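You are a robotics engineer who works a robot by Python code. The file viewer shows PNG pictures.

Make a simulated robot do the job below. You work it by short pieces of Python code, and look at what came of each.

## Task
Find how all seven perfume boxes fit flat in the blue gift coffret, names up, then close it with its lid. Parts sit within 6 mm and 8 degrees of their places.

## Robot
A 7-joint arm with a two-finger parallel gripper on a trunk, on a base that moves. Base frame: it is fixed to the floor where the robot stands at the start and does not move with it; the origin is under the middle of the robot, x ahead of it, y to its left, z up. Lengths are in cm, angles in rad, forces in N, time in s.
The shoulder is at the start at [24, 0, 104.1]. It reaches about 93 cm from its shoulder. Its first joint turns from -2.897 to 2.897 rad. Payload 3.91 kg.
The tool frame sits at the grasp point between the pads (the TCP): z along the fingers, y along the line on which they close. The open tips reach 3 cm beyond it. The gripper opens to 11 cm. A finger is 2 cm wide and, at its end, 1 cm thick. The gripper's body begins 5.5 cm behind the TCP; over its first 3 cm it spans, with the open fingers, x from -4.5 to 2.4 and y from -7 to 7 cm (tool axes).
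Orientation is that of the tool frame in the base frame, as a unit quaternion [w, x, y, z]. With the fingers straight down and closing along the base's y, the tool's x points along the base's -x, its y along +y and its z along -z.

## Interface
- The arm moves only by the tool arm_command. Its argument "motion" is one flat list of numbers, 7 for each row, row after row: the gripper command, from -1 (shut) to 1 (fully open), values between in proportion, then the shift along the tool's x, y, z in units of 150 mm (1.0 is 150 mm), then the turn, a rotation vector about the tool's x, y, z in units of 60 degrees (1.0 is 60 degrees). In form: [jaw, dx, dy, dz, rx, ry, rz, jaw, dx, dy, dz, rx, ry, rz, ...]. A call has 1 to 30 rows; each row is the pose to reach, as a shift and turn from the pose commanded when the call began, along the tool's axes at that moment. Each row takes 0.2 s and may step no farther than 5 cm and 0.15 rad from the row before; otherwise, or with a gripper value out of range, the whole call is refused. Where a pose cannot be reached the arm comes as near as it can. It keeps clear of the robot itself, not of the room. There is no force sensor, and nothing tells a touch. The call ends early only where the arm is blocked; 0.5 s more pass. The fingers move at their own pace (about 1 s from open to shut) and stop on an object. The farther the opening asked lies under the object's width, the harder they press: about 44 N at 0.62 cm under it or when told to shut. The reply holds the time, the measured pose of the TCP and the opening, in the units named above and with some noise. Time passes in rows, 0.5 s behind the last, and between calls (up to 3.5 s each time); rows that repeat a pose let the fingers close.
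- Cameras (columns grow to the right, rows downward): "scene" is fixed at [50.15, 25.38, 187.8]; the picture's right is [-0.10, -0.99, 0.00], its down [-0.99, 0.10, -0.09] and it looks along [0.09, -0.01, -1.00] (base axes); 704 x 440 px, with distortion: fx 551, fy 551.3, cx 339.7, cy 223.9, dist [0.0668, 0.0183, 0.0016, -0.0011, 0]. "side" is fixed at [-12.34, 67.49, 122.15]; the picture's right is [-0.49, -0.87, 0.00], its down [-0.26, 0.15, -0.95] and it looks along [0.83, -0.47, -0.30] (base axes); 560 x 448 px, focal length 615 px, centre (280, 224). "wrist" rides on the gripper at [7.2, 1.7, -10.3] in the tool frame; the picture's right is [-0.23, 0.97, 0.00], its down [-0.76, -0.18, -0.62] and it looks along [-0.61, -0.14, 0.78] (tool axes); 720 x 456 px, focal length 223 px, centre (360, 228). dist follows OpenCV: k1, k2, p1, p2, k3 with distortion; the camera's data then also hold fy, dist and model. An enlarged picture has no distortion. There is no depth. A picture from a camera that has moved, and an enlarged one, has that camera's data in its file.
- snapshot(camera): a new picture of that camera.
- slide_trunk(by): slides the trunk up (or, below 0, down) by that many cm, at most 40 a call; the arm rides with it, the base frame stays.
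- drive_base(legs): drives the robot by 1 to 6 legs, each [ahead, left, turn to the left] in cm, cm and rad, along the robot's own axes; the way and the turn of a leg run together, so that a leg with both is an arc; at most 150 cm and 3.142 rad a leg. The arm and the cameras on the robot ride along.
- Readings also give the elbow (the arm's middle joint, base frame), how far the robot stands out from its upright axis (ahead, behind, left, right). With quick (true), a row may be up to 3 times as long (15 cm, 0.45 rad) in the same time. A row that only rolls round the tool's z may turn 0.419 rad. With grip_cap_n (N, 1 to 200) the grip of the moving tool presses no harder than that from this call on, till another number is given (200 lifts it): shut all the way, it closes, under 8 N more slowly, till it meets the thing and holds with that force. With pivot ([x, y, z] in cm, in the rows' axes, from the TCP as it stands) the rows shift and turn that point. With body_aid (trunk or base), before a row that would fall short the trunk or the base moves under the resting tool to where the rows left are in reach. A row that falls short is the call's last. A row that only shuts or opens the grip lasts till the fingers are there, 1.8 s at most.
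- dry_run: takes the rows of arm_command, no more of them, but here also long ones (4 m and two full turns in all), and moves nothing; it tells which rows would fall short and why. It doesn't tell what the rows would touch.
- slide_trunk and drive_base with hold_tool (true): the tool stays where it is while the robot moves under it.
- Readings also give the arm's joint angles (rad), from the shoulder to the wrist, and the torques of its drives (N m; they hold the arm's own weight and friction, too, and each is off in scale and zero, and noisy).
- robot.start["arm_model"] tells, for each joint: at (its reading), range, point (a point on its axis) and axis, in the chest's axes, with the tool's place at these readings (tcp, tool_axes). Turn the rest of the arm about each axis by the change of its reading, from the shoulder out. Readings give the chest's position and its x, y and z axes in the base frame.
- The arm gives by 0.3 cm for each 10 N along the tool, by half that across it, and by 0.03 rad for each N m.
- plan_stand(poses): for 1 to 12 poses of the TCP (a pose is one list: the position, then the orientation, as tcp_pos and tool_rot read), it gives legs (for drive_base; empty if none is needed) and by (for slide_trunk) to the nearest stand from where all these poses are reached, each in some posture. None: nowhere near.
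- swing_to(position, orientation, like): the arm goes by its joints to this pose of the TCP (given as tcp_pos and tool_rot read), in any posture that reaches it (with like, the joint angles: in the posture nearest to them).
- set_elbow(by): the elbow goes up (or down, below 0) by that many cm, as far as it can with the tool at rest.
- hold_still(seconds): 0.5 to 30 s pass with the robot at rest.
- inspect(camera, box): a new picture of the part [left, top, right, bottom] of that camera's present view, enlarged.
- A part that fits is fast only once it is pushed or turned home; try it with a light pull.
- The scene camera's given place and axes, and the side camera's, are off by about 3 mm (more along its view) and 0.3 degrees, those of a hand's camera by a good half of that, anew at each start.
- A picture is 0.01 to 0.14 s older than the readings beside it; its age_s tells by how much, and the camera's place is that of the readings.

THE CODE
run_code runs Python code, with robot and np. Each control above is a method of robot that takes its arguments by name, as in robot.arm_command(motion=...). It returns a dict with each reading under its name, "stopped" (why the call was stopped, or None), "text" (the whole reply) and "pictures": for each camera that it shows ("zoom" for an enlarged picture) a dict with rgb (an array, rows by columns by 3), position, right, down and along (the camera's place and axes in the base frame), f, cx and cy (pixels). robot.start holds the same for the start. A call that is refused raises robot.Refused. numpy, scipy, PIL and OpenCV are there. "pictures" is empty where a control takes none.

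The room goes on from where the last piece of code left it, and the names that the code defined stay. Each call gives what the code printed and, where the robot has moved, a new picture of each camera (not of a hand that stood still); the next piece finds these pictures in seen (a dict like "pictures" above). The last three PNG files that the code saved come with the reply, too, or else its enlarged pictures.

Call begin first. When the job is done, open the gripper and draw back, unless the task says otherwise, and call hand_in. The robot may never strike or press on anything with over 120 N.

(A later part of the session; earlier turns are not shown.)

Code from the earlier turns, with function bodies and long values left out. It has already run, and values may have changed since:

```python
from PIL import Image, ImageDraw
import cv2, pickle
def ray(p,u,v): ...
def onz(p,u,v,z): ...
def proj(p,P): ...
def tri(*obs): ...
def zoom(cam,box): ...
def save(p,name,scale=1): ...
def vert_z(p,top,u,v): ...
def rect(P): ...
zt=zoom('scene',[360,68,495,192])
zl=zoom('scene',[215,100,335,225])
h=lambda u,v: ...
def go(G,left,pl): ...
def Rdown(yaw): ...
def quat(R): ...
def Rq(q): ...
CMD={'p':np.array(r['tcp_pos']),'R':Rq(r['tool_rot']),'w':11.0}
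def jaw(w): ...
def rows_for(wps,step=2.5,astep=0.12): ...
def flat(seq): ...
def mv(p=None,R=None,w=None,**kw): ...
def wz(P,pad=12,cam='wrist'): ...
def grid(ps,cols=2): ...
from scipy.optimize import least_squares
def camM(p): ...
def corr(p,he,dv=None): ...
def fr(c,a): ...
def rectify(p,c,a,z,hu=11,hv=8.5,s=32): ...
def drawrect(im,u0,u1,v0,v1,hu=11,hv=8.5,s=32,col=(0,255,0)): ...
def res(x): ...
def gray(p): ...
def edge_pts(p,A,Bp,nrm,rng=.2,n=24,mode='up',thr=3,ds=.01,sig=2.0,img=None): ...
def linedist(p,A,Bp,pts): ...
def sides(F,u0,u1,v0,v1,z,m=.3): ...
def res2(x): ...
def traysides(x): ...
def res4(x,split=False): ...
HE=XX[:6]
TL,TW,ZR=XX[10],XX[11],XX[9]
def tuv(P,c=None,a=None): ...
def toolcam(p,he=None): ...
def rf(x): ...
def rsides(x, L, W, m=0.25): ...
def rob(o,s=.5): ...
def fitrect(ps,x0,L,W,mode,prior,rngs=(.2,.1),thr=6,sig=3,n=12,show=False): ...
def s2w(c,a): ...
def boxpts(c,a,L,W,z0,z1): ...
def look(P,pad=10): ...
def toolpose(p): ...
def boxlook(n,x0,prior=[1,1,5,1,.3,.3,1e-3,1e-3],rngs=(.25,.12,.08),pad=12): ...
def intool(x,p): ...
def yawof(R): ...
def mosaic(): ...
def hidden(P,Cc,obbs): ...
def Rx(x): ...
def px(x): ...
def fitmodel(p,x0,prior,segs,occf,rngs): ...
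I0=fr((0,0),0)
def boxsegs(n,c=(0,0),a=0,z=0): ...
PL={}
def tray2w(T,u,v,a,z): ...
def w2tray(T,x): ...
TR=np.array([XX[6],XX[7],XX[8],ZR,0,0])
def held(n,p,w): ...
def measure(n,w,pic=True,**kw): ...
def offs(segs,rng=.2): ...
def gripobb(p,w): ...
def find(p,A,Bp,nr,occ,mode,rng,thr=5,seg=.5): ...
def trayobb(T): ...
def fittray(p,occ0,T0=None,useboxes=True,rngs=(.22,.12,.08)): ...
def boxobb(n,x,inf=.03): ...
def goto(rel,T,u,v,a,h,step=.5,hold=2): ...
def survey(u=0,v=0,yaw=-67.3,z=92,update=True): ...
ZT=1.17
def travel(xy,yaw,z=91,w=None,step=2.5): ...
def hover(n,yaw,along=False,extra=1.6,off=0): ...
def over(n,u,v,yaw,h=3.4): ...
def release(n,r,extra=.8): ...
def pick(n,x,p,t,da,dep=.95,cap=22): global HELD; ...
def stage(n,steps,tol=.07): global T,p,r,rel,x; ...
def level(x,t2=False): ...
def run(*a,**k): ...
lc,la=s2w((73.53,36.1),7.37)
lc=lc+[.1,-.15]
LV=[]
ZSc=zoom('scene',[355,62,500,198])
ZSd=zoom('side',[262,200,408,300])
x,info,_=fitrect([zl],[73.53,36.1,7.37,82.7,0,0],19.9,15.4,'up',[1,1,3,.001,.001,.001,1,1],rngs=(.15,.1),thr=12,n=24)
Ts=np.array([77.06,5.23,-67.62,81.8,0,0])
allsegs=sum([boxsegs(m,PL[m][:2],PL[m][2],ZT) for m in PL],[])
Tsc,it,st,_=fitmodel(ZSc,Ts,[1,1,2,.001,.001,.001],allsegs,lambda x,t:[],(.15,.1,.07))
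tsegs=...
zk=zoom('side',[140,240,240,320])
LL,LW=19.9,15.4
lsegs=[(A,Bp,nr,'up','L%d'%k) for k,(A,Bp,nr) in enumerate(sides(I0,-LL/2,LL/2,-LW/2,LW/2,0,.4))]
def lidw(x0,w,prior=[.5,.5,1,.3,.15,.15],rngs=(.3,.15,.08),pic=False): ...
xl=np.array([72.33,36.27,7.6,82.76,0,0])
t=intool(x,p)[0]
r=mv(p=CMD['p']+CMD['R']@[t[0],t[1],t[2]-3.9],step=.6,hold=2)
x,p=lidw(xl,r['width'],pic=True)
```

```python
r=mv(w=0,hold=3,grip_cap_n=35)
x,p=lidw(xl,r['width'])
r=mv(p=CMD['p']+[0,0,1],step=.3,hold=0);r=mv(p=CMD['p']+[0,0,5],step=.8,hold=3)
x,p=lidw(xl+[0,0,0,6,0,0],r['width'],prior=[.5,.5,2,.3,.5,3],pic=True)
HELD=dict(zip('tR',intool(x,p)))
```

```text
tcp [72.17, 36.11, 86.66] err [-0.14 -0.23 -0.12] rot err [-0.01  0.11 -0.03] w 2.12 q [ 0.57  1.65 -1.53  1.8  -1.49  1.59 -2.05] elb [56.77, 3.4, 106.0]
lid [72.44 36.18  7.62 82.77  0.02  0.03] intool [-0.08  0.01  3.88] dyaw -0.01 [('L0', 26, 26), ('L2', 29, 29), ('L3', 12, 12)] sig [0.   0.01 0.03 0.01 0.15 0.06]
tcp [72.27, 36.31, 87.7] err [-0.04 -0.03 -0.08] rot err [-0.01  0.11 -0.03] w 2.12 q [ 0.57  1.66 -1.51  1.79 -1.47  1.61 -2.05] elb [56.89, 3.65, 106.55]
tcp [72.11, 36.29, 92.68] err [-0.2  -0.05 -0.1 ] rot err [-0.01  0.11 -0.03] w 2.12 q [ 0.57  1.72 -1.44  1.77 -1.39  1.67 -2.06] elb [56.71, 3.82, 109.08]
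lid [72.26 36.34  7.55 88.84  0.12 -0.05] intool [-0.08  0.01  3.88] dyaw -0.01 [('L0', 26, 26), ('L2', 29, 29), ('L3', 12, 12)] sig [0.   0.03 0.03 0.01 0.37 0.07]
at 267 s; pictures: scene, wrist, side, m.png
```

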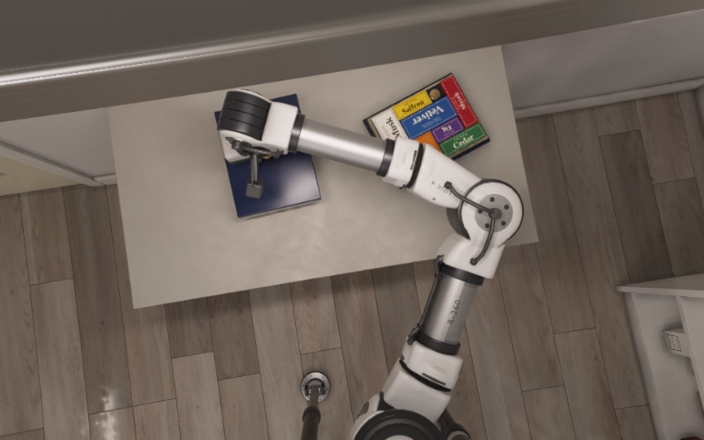

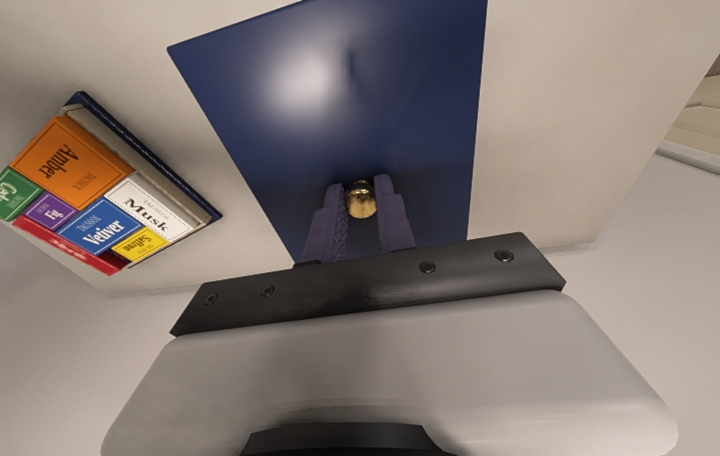

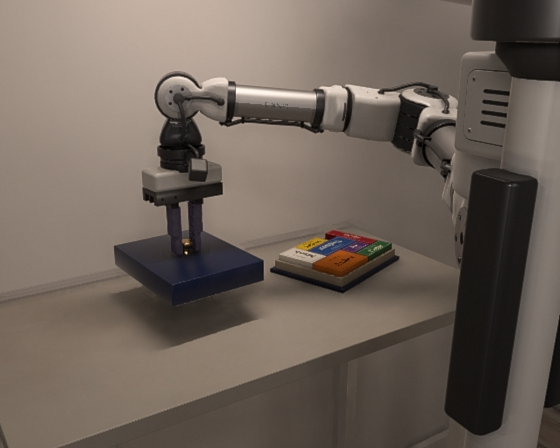

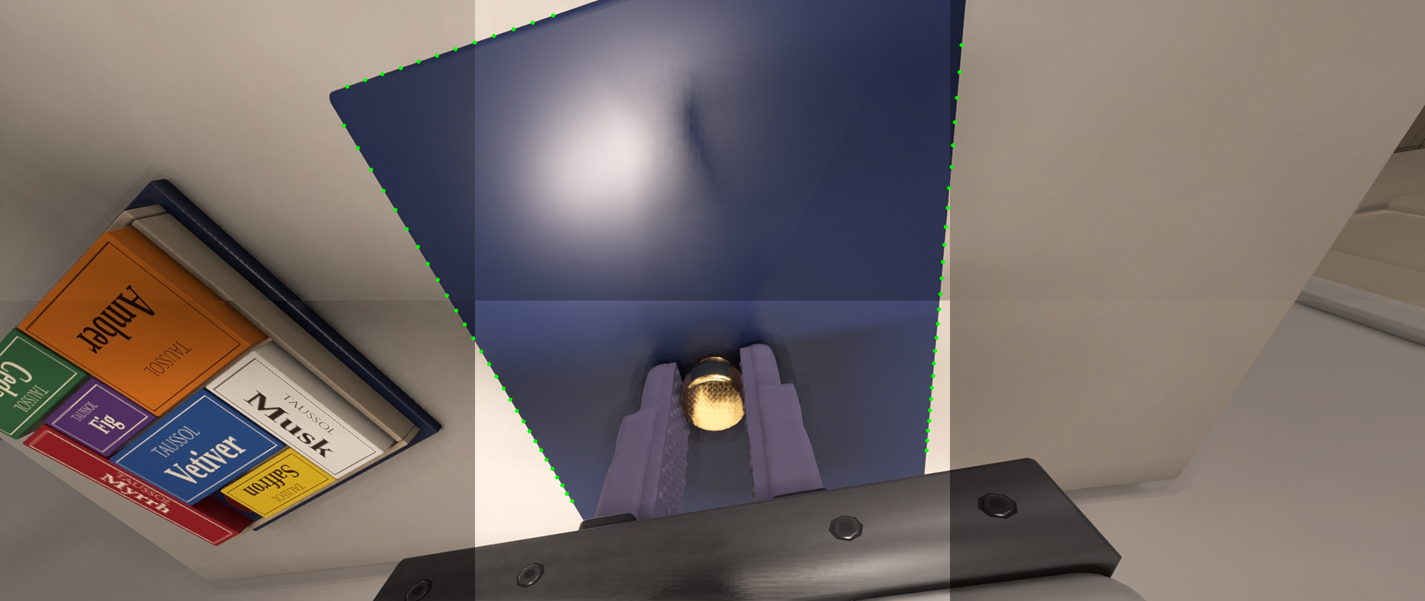

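```python
Tsd,it,st,ob=fitmodel(ZSd,[77.0,5.25,-67.5,81.75,0,0],[.3,.3,.4,.3,.2,.2],allsegs,lambda x,t:[],(.3,.25,.15,.1));print('side',Tsd,it,st)
yawL=TR[2];xy=TR[:2]-(Rdown(yawL)@HELD['t'])[:2]
r=mv(p=np.r_[xy,92.8],R=Rdown(yawL),step=1.2,astep=.05,hold=2)
r=mv(p=np.r_[xy,90.9],step=.5,hold=3)
xl2=np.array([TR[0],TR[1],TR[2],87.02,0,0])
x,p=lidw(xl2,r['width'],prior=[.5,.5,2,.3,.5,3])
LH=3.4
def wire(p,T,rel,col=(0,255,0),k=2,im=None):
    if im is None: im=np.array(Image.fromarray(p['rgb']).resize((p['rgb'].shape[1]*k,p['rgb'].shape[0]*k),Image.BICUBIC))
    P=boxpts(rel[:2],rel[2],LL,LW,rel[3]-LH,rel[3]);uv=(proj(p,px(T)+P@Rx(T).T)+.5)*k-.5
    for a,b in [(0,1),(1,2),(2,3),(3,0),(4,5),(5,6),(6,7),(7,4),(0,4),(1,5),(2,6),(3,7)]:
        for s_ in np.linspace(0,1,15): cv2.circle(im,tuple(np.round((uv[a]+(uv[b]-uv[a])*s_)*16).astype(int).tolist()),20,col,-1,cv2.LINE_AA,4)
    return im
a=zoom('scene',[355,62,500,198]);b=zoom('side',[262,200,408,300])
save(wire(a,Tsc,[0,0,0,87.02-81.8]),'a.png');save(wire(b,Tsd,[0,0,0,87.02-81.8]),'b.png')
```

```text
side [ 76.71   5.18 -67.39  81.88  -0.05  -0.06] [('my0', 18, 18), ('my1', 3, 3), ('my2', 18, 18), ('my3', 3, 3), ('ve0', 18, 18), ('ve1', 6, 6), ('ve2', 18, 18), ('ve3', 6, 6), ('sa0', 12, 12), ('sa1', 3, 3), ('sa2', 12, 12), ('sa3', 3, 3), ('mu0', 12, 12), ('mu1', 6, 6), ('mu2', 12, 12), ('mu3', 6, 6), ('am0', 15, 15), ('am1', 9, 9), ('am2', 15, 15), ('am3', 9, 9), ('ce0', 15, 15), ('ce1', 3, 3), ('ce2', 15, 15), ('ce3', 3, 3), ('fi0', 9, 9), ('fi1', 3, 3), ('fi2', 9, 9), ('fi3', 3, 3)] [0.12 0.09 0.08 0.05 0.05 0.04]
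tcp [75.88, 5.51, 92.71] err [-0.1  -0.14 -0.09] rot err [-0.1   0.06  0.03] w 2.12 q [ 1.11  1.74 -1.47  1.64 -1.39  1.66 -1.42] elb [43.81, -10.0, 109.69]
tcp [75.74, 5.54, 90.8] err [-0.24 -0.11 -0.1 ] rot err [0.   0.   0.03] w 2.12 q [ 1.11  1.72 -1.5   1.66 -1.42  1.63 -1.41] elb [43.37, -10.1, 108.52]
lid [ 75.98   5.56 -67.29  86.99   0.06  -0.05] intool [-0.08  0.01  3.88] dyaw -0.03 [('L0', 26, 26), ('L2', 29, 29), ('L3', 12, 12)] sig [0.02 0.01 0.03 0.01 0.37 0.07]
at 275 s; pictures: scene, wrist, side, a.png, b.png
```

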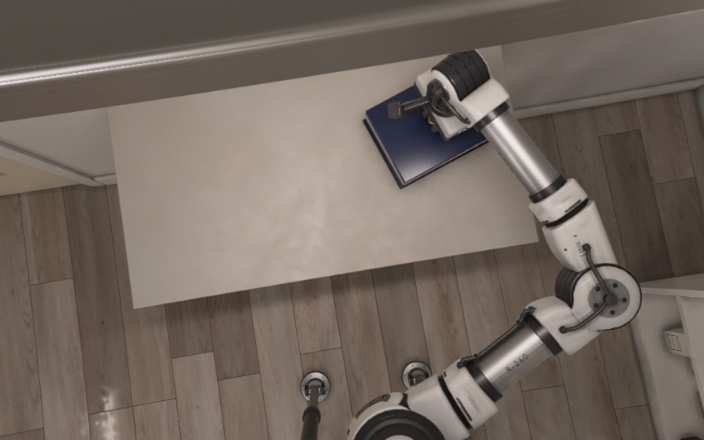

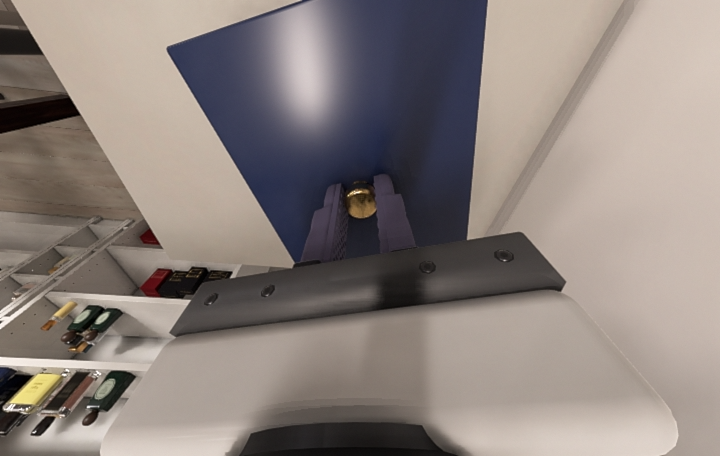

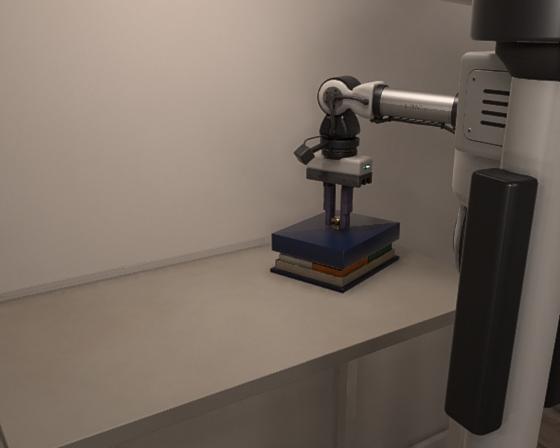

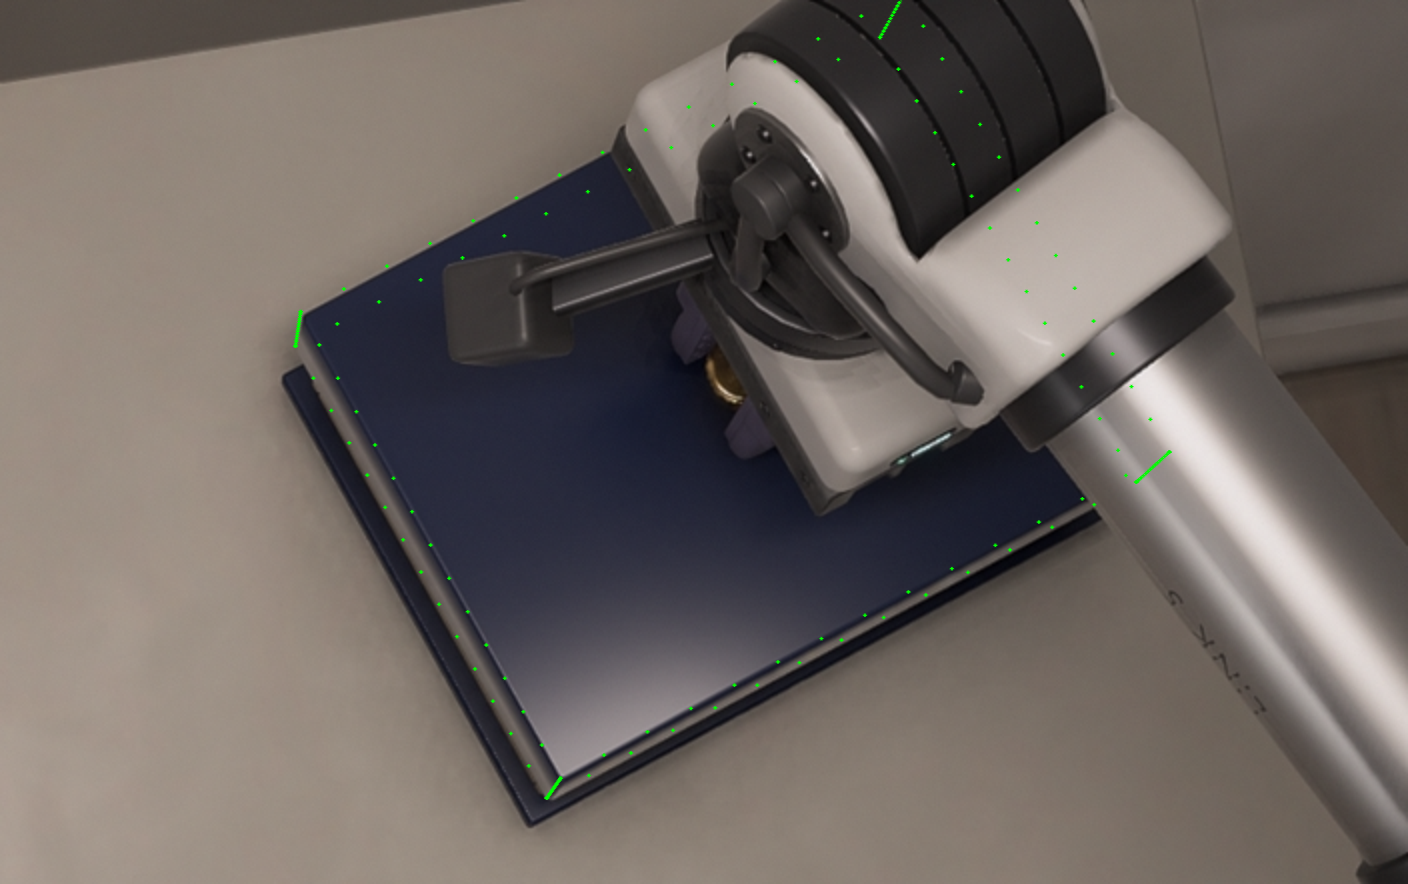

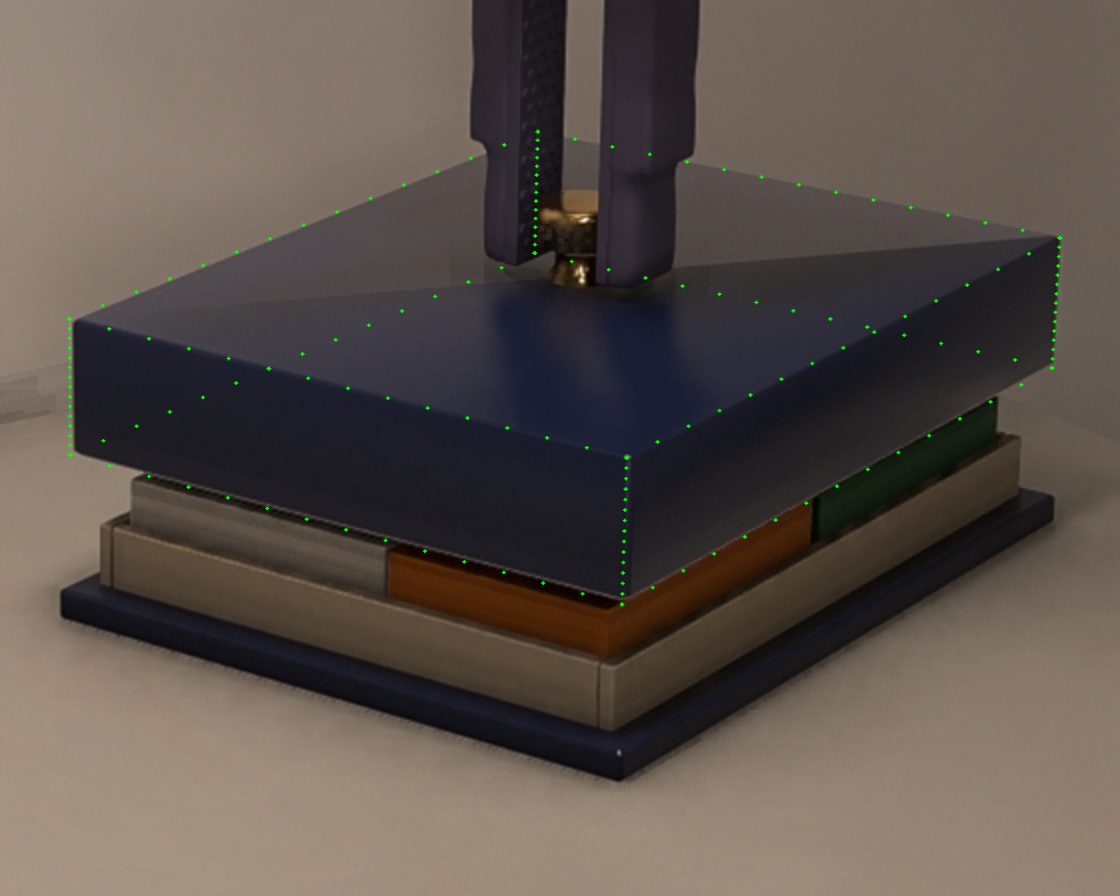

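```python
def lidfix(rel0,pic=True):
    a=zoom('scene',[355,62,500,198]);b=zoom('side',[262,200,408,300])
    hu,hv=LL/2,LW/2;A_=lambda *v:np.array(v,float);d1=A_(-1,1,0)/2**.5
    def segs(y):
        h,bv=y[6],y[7]
        return [(a,Tsc,A_(-9.3,hv,0),A_(-1.5,hv,0),A_(0,1,0),'up'),(a,Tsc,A_(-hu,-7,0),A_(-hu,7,0),A_(-1,0,0),'up'),(a,Tsc,A_(-3,-hv,0),A_(6,-hv,0),A_(0,-1,0),'up'),
         (b,Tsd,A_(-hu+bv,hv-bv,-.3),A_(-hu+bv,hv-bv,-3),d1,'up'),(b,Tsd,A_(hu-bv,-hv+bv,-.3),A_(hu-bv,-hv+bv,-3),-d1,'up'),
         (b,Tsd,A_(-9,hv,0),A_(3,hv,0),A_(0,0,1),'up'),(b,Tsd,A_(hu,-7,0),A_(hu,2,0),A_(0,0,1),'up')]
    y=np.r_[rel0[:4],0,0,3.3,.03];y0=y.copy();pr=np.array([.5,.5,1,.5,.3,.3,.01,.1])
    def W(y,T,P): return px(T)+Rx(T)@(px(y)+Rx(y)@P)
    for rng in(.22,.12,.1):
        ob=[find(p_,W(y,T,A),W(y,T,Bp),Rx(T)@nr,[],m,rng,thr=3) for p_,T,A,Bp,nr,m in segs(y)]
        def f(y,split=False):
            o=[linedist(p_,W(y,T,A),W(y,T,Bp),pts) for (p_,T,A,Bp,nr,m),pts in zip(segs(y),ob)]
            return o if split else np.r_[rob(np.concatenate(o)/.5),(y-y0)/pr]
        y=least_squares(f,y,x_scale=pr).x
    print('lid in tray',y.round(3),'bottom over plate %.2f'%(y[3]-3.3+1.6),[(len(o),round(float(np.median(o)),1)) if len(o) else 0 for o in f(y,True)])
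    if pic: save(wire(a,Tsc,y),'a.png');save(wire(b,Tsd,y),'b.png')
    return y
LH=3.3
y=lidfix([0,-.05,0,5.2],pic=False)
d=Rx(TR)@[-y[0],-y[1],0];d[2]=(1.95+1.7)-y[3];print(d)
assert np.hypot(*d[:2])<.3 and -1.8<d[2]<-1.3
r=mv(p=CMD['p']+d,step=.3,hold=3)
y=lidfix([0,0,0,3.65])
```

```text
lid in tray [-0.14 -0.14 -0.26  5.25 -0.08 -0.22  3.3   0.05] bottom over plate 3.55 [(15, -0.3), (7, 0.0), (18, 0.4), (5, 0.0), (5, 0.1), (23, 0.0), (17, 0.0)]
[ 0.19 -0.08 -1.6 ]
tcp [76.1, 5.47, 89.14] err [-0.07 -0.1  -0.16] rot err [-0.1   0.06  0.03] w 2.12 q [ 1.11  1.7  -1.52  1.66 -1.44  1.61 -1.41] elb [43.6, -10.46, 108.02]
lid in tray [-0.06  0.01 -0.3   3.62 -0.09 -0.24  3.3   0.05] bottom over plate 1.92 [(15, -0.3), (6, 0.0), (18, 0.3), (5, -0.0), (5, -0.0), (23, -0.0), (17, -0.0)]
at 277 s; pictures: scene, wrist, side, a.png, b.png
```

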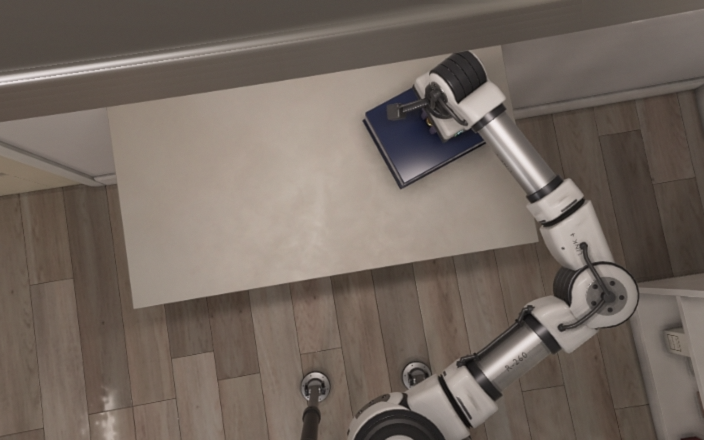

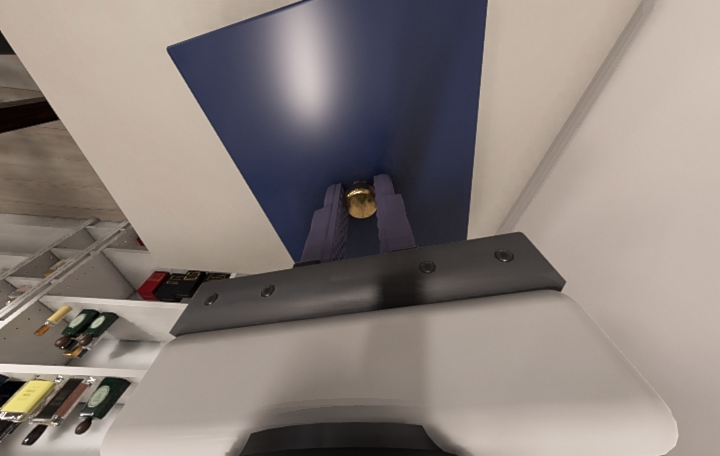

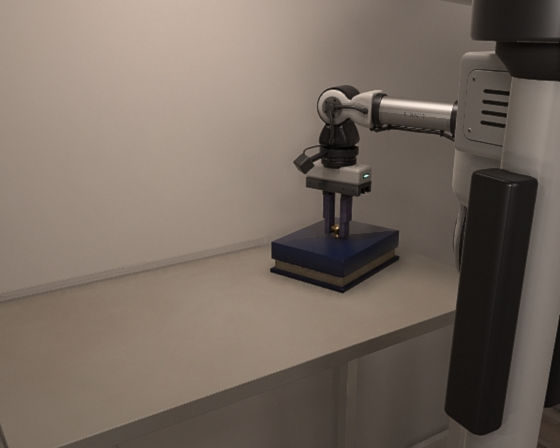

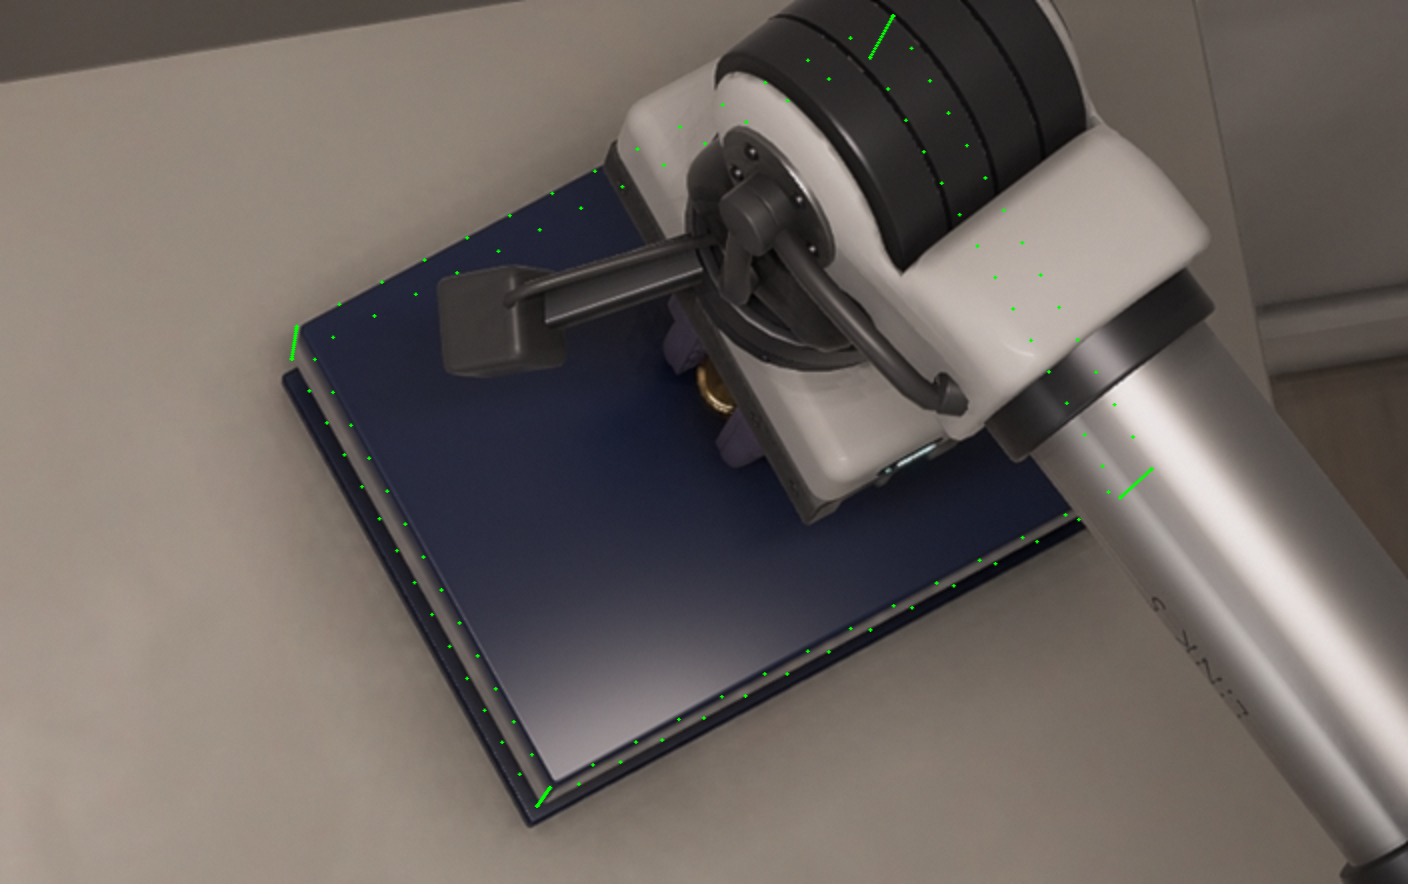

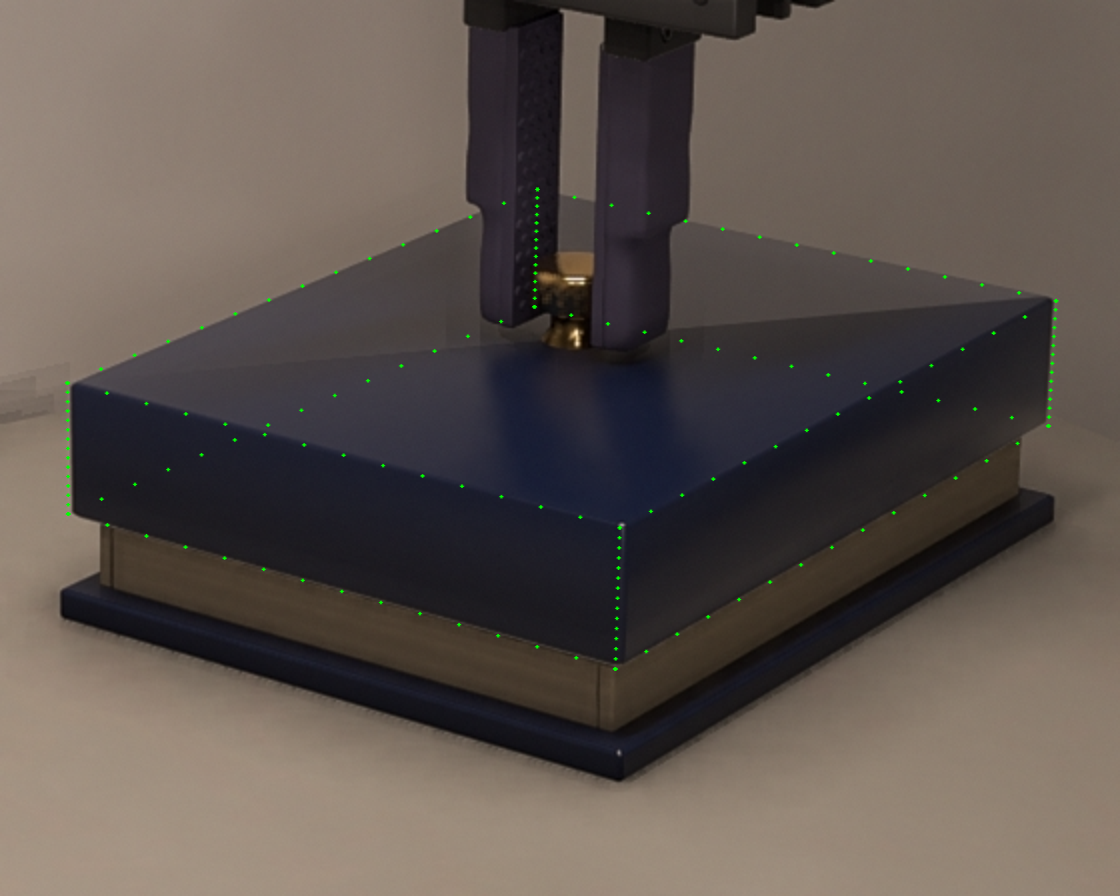

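```python
r=mv(p=CMD['p']+[0,0,-.7],step=.15,hold=3)
y=lidfix([0,0,0,2.95])
tp,tR=toolpose(corr(robot.snapshot(camera='wrist')['pictures']['wrist'],HE));P=tp+tR@HELD['t']
x,p=lidw(np.array([P[0],P[1],TR[2],P[2],0,0]),r['width'],prior=[.5,.5,2,.3,.5,3])
```

```text
tcp [76.03, 5.58, 88.54] err [-0.14  0.01 -0.06] rot err [-0.1   0.06  0.03] w 2.12 q [ 1.11  1.69 -1.53  1.67 -1.45  1.6  -1.41] elb [43.83, -10.57, 107.64]
lid in tray [-0.07  0.05 -0.29  2.89 -0.2  -0.38  3.3   0.05] bottom over plate 1.19 [(15, -0.4), (21, -0.0), (18, 0.4), (5, -0.0), (5, -0.0), (24, 0.0), (17, -0.0)]
lid [ 76.08   5.53 -67.37  84.63  -0.01  -0.39] intool [-0.08  0.    3.88] dyaw -0.06 [('L0', 26, 26), ('L2', 29, 29), ('L3', 12, 12)] sig [0.02 0.01 0.03 0.01 0.37 0.07]
at 279 s; pictures: scene, wrist, side, a.png, b.png
```

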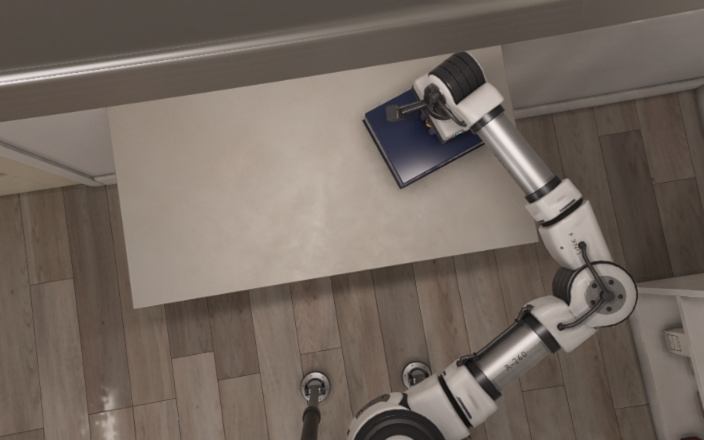

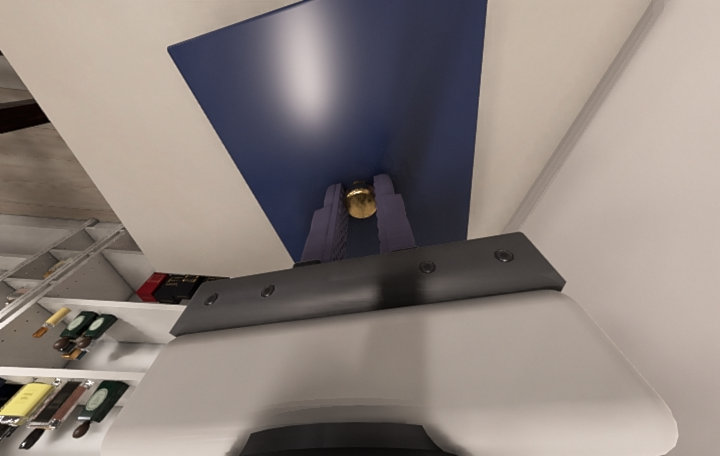

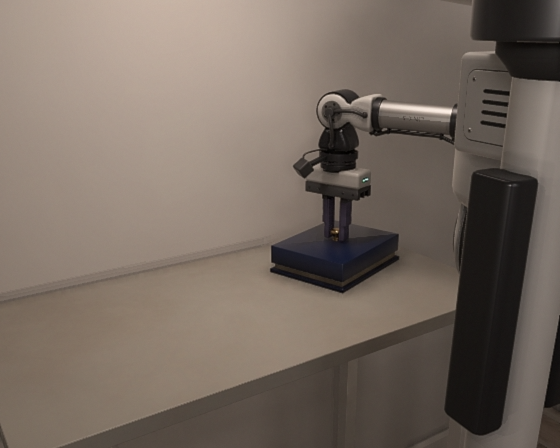

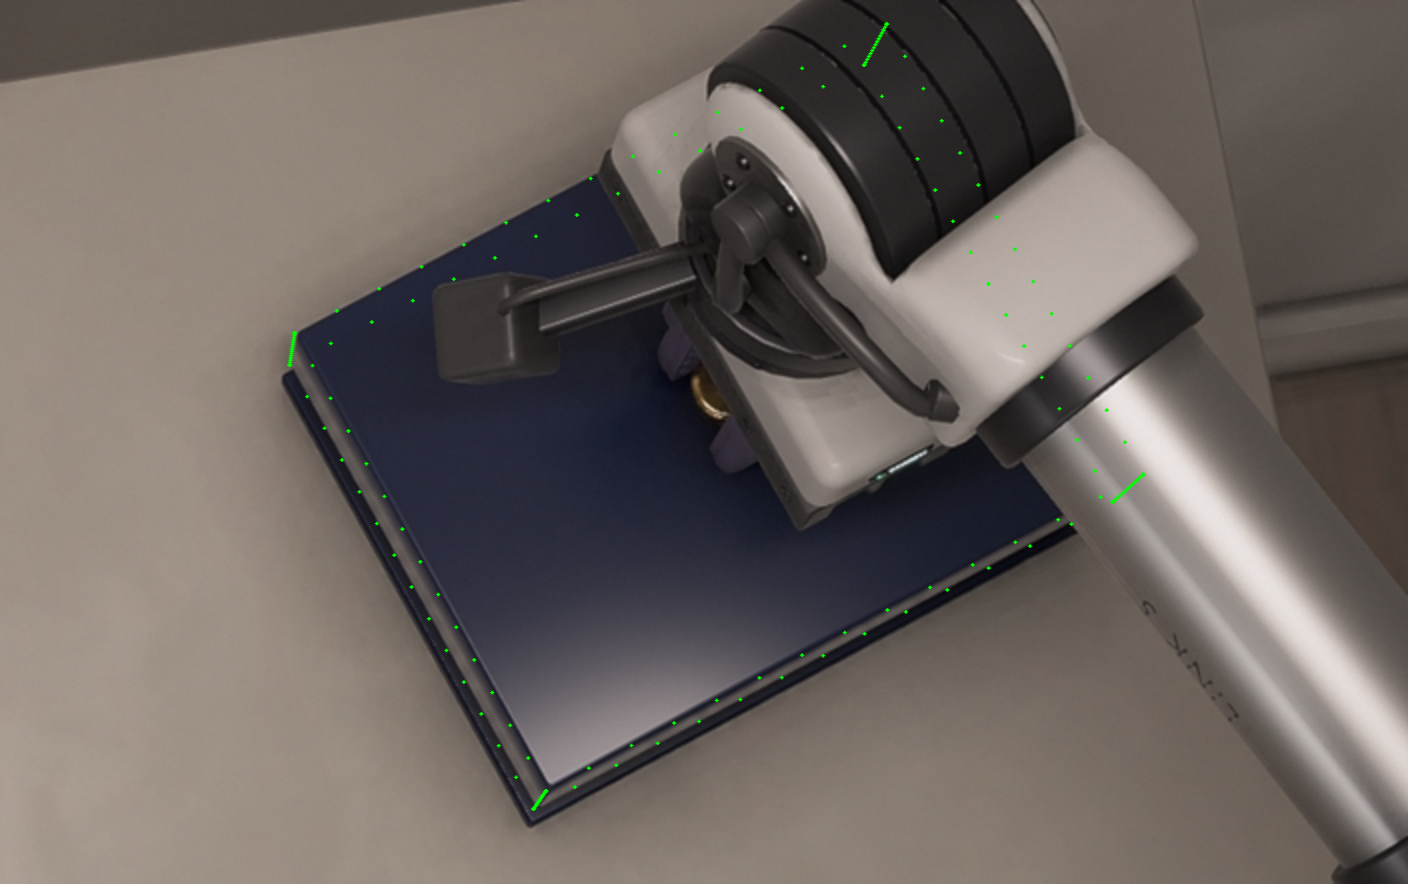

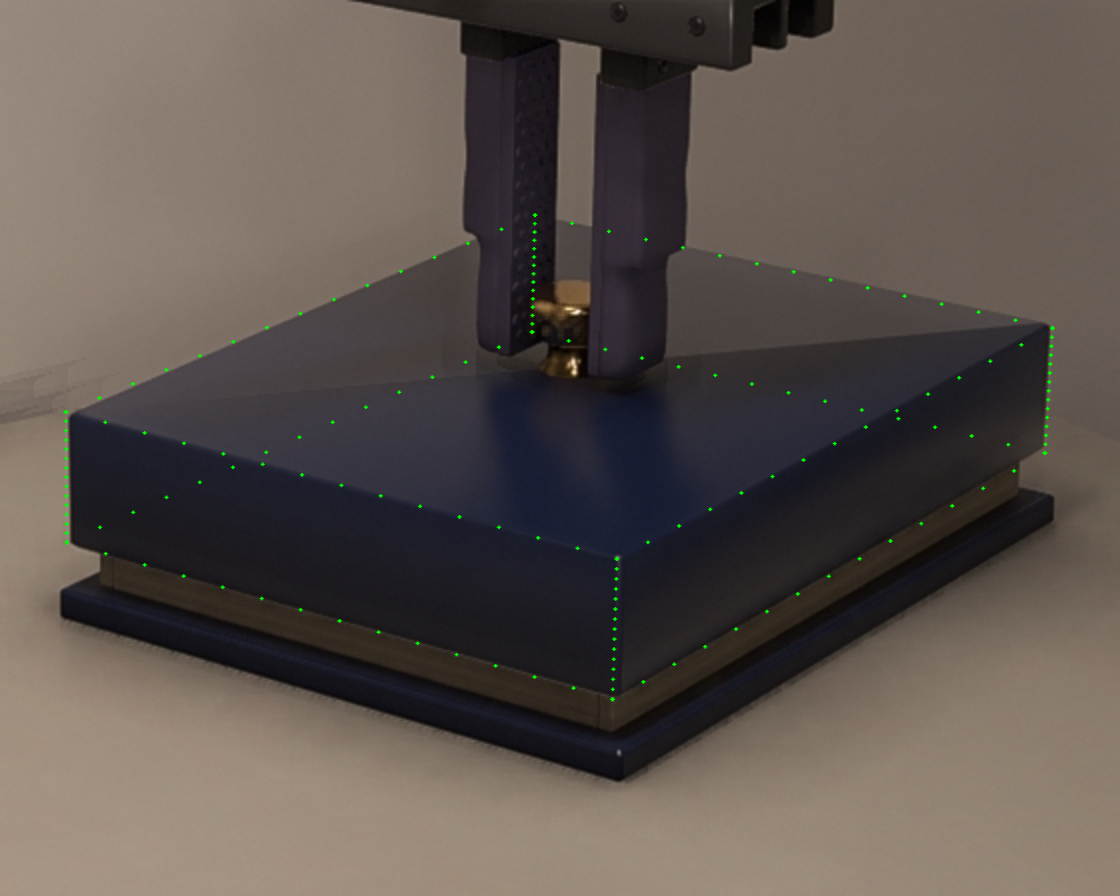

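```python
r=mv(p=CMD['p']+[0,0,-1.2],step=.15,hold=3)
y=lidfix([0,0,0,1.72],pic=False);print(r['joint torques'])
r=mv(p=CMD['p']+[0,0,-.4],step=.1,hold=3)
y=lidfix([0,0,0,y[3]-.05]);print(r['joint torques'])
```

```text
tcp [76.11, 5.49, 87.39] err [-0.06 -0.08 -0.01] rot err [0.  0.  0.1] w 2.12 q [ 1.11  1.66 -1.53  1.67 -1.49  1.6  -1.41] elb [43.54, -10.51, 106.97]
lid in tray [ 0.01  0.05 -0.25  1.83 -0.06 -0.07  3.3   0.04] bottom over plate 0.13 [(15, -0.5), (28, -0.0), (18, 0.4), (5, -0.0), (5, -0.1), (23, 0.0), (17, 0.0)]
[-0.05, 18.68, 5.91, 0.8, 0.38, 0.02, 0.17]
tcp [76.1, 5.5, 87.39] err [-0.07 -0.07  0.39] rot err [-0.06 -0.1   0.03] w 2.12 q [ 1.11  1.66 -1.53  1.67 -1.49  1.6  -1.41] elb [43.54, -10.51, 106.97]
lid in tray [ 0.    0.05 -0.25  1.82 -0.06 -0.07  3.3   0.04] bottom over plate 0.12 [(15, -0.5), (28, 0.0), (18, 0.4), (5, -0.1), (5, -0.1), (23, 0.0), (18, 0.0)]
[0.3, 15.46, 3.28, 2.2, 0.88, 0.44, 0.06]
at 283 s; pictures: scene, wrist, side, a.png, b.png
```

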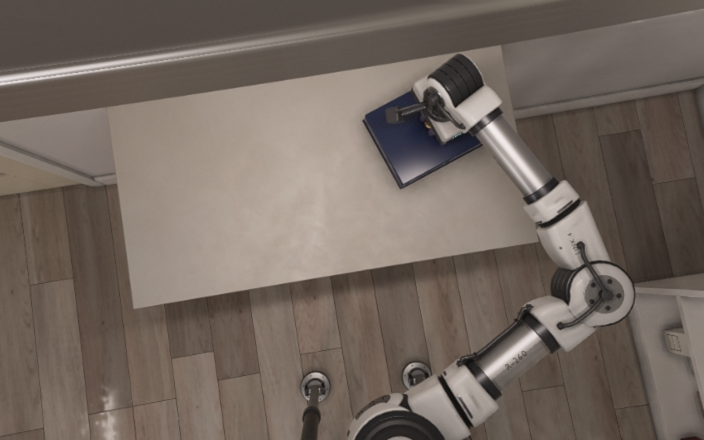

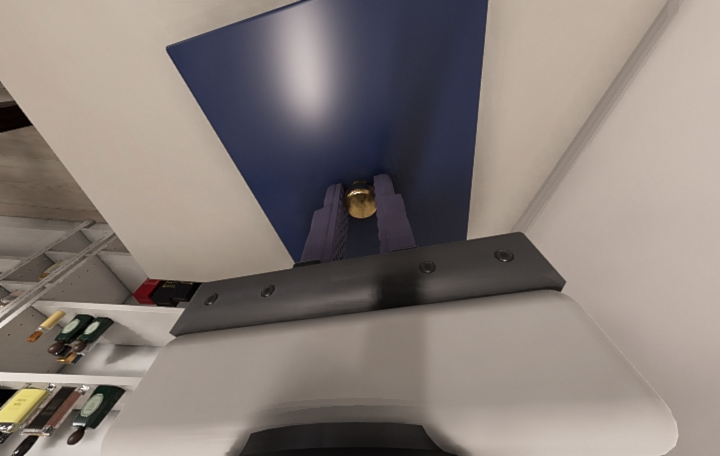

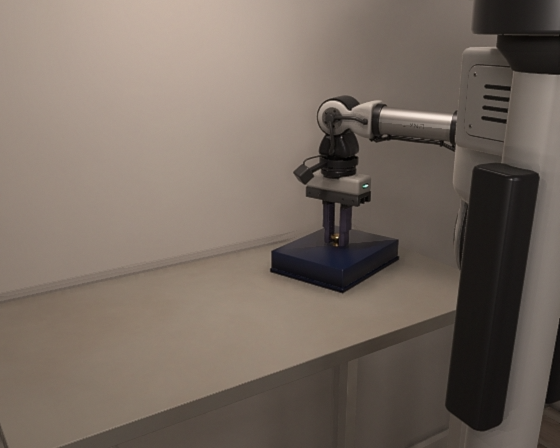

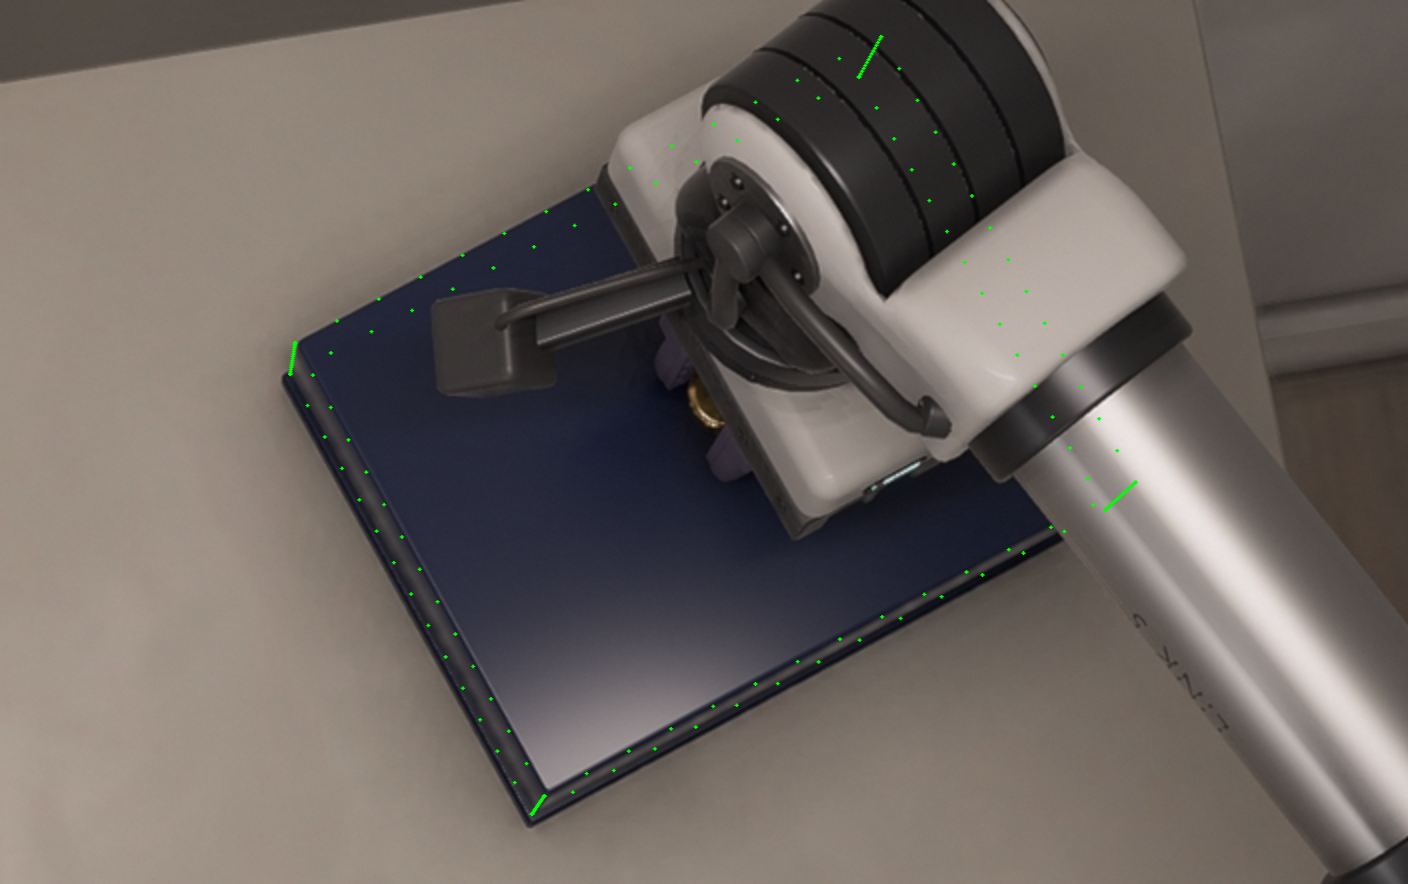

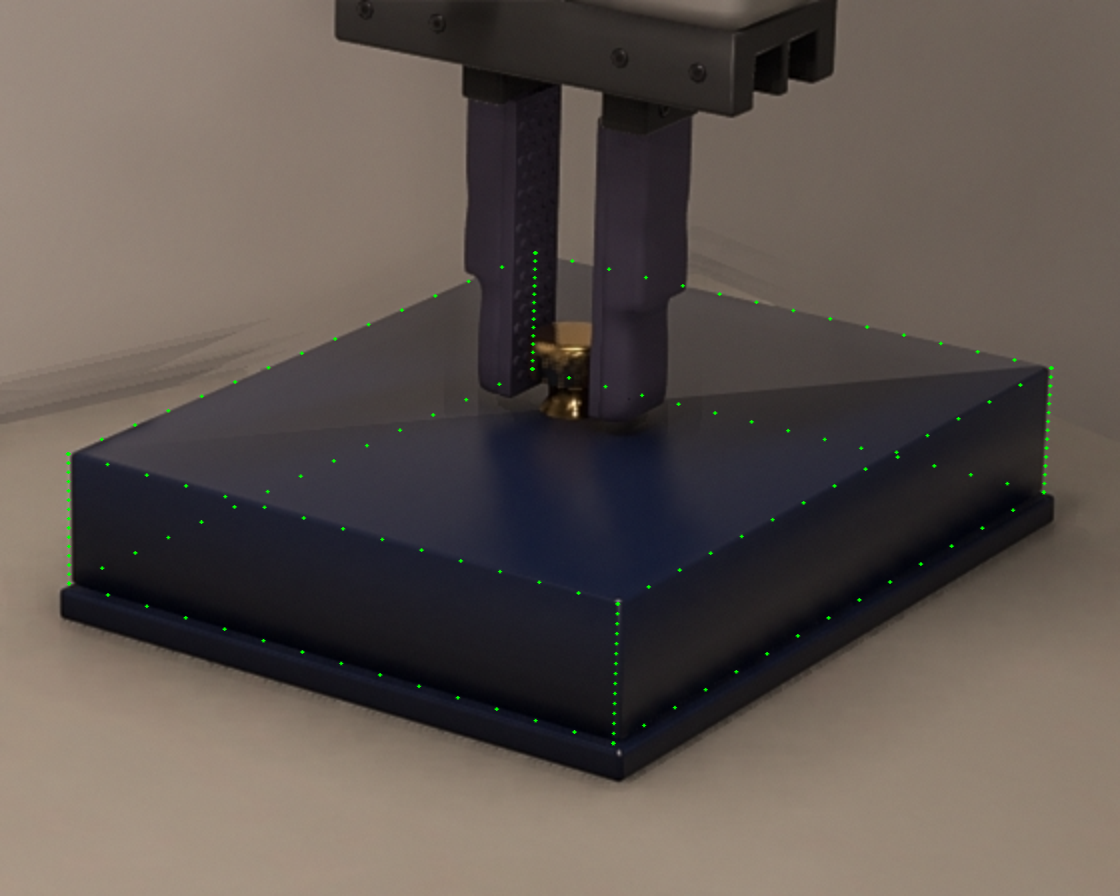

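```python
r=mv(p=CMD['p']+[0,0,.35],step=.12,hold=2)
r=mv(w=5,hold=5)
r=mv(p=CMD['p']+[0,0,7],step=1,hold=1)
r=mv(p=np.array([64,-6,97.]),R=Rdown(-10),w=11,hold=4)
y=lidfix([0,0,0,1.82],pic=False)
save(zoom('side',[262,215,408,305]),'a.png',2);save(zoom('scene',[355,62,500,198]),'b.png',2)
p=mosaic();save(p['rgb'][:,700:2160],'m.png')
```

```text
tcp [75.97, 5.56, 87.45] err [-0.2  -0.01  0.1 ] rot err [0.   0.   0.03] w 2.12 q [ 1.11  1.66 -1.53  1.67 -1.49  1.6  -1.41] elb [43.49, -10.78, 106.64]
tcp [75.98, 5.51, 87.44] err [-0.19 -0.06  0.09] rot err [0.   0.   0.03] w 4.97 q [ 1.12  1.65 -1.53  1.68 -1.49  1.6  -1.41] elb [43.56, -10.52, 106.51]
tcp [75.96, 5.64, 94.44] err [-0.21  0.07  0.09] rot err [0.   0.   0.03] w 4.97 q [ 1.11  1.74 -1.44  1.64 -1.39  1.68 -1.42] elb [43.49, -9.57, 109.98]
tcp [63.91, -6.19, 97.09] err [-0.09 -0.19  0.09] rot err [ 0.23 -0.02 -0.1 ] w 11.0 q [ 1.53  1.73 -1.32  1.84 -1.35  1.77 -2.61] elb [29.54, -14.95, 109.94]
lid in tray [-0.04 -0.01 -0.24  1.83 -0.05 -0.06  3.3   0.04] bottom over plate 0.13 [(15, -0.5), (28, -0.0), (18, 0.3), (5, -0.1), (5, -0.1), (24, 0.0), (17, -0.0)]
at 290 s; pictures: scene, wrist, side, a.png, b.png, m.png
```

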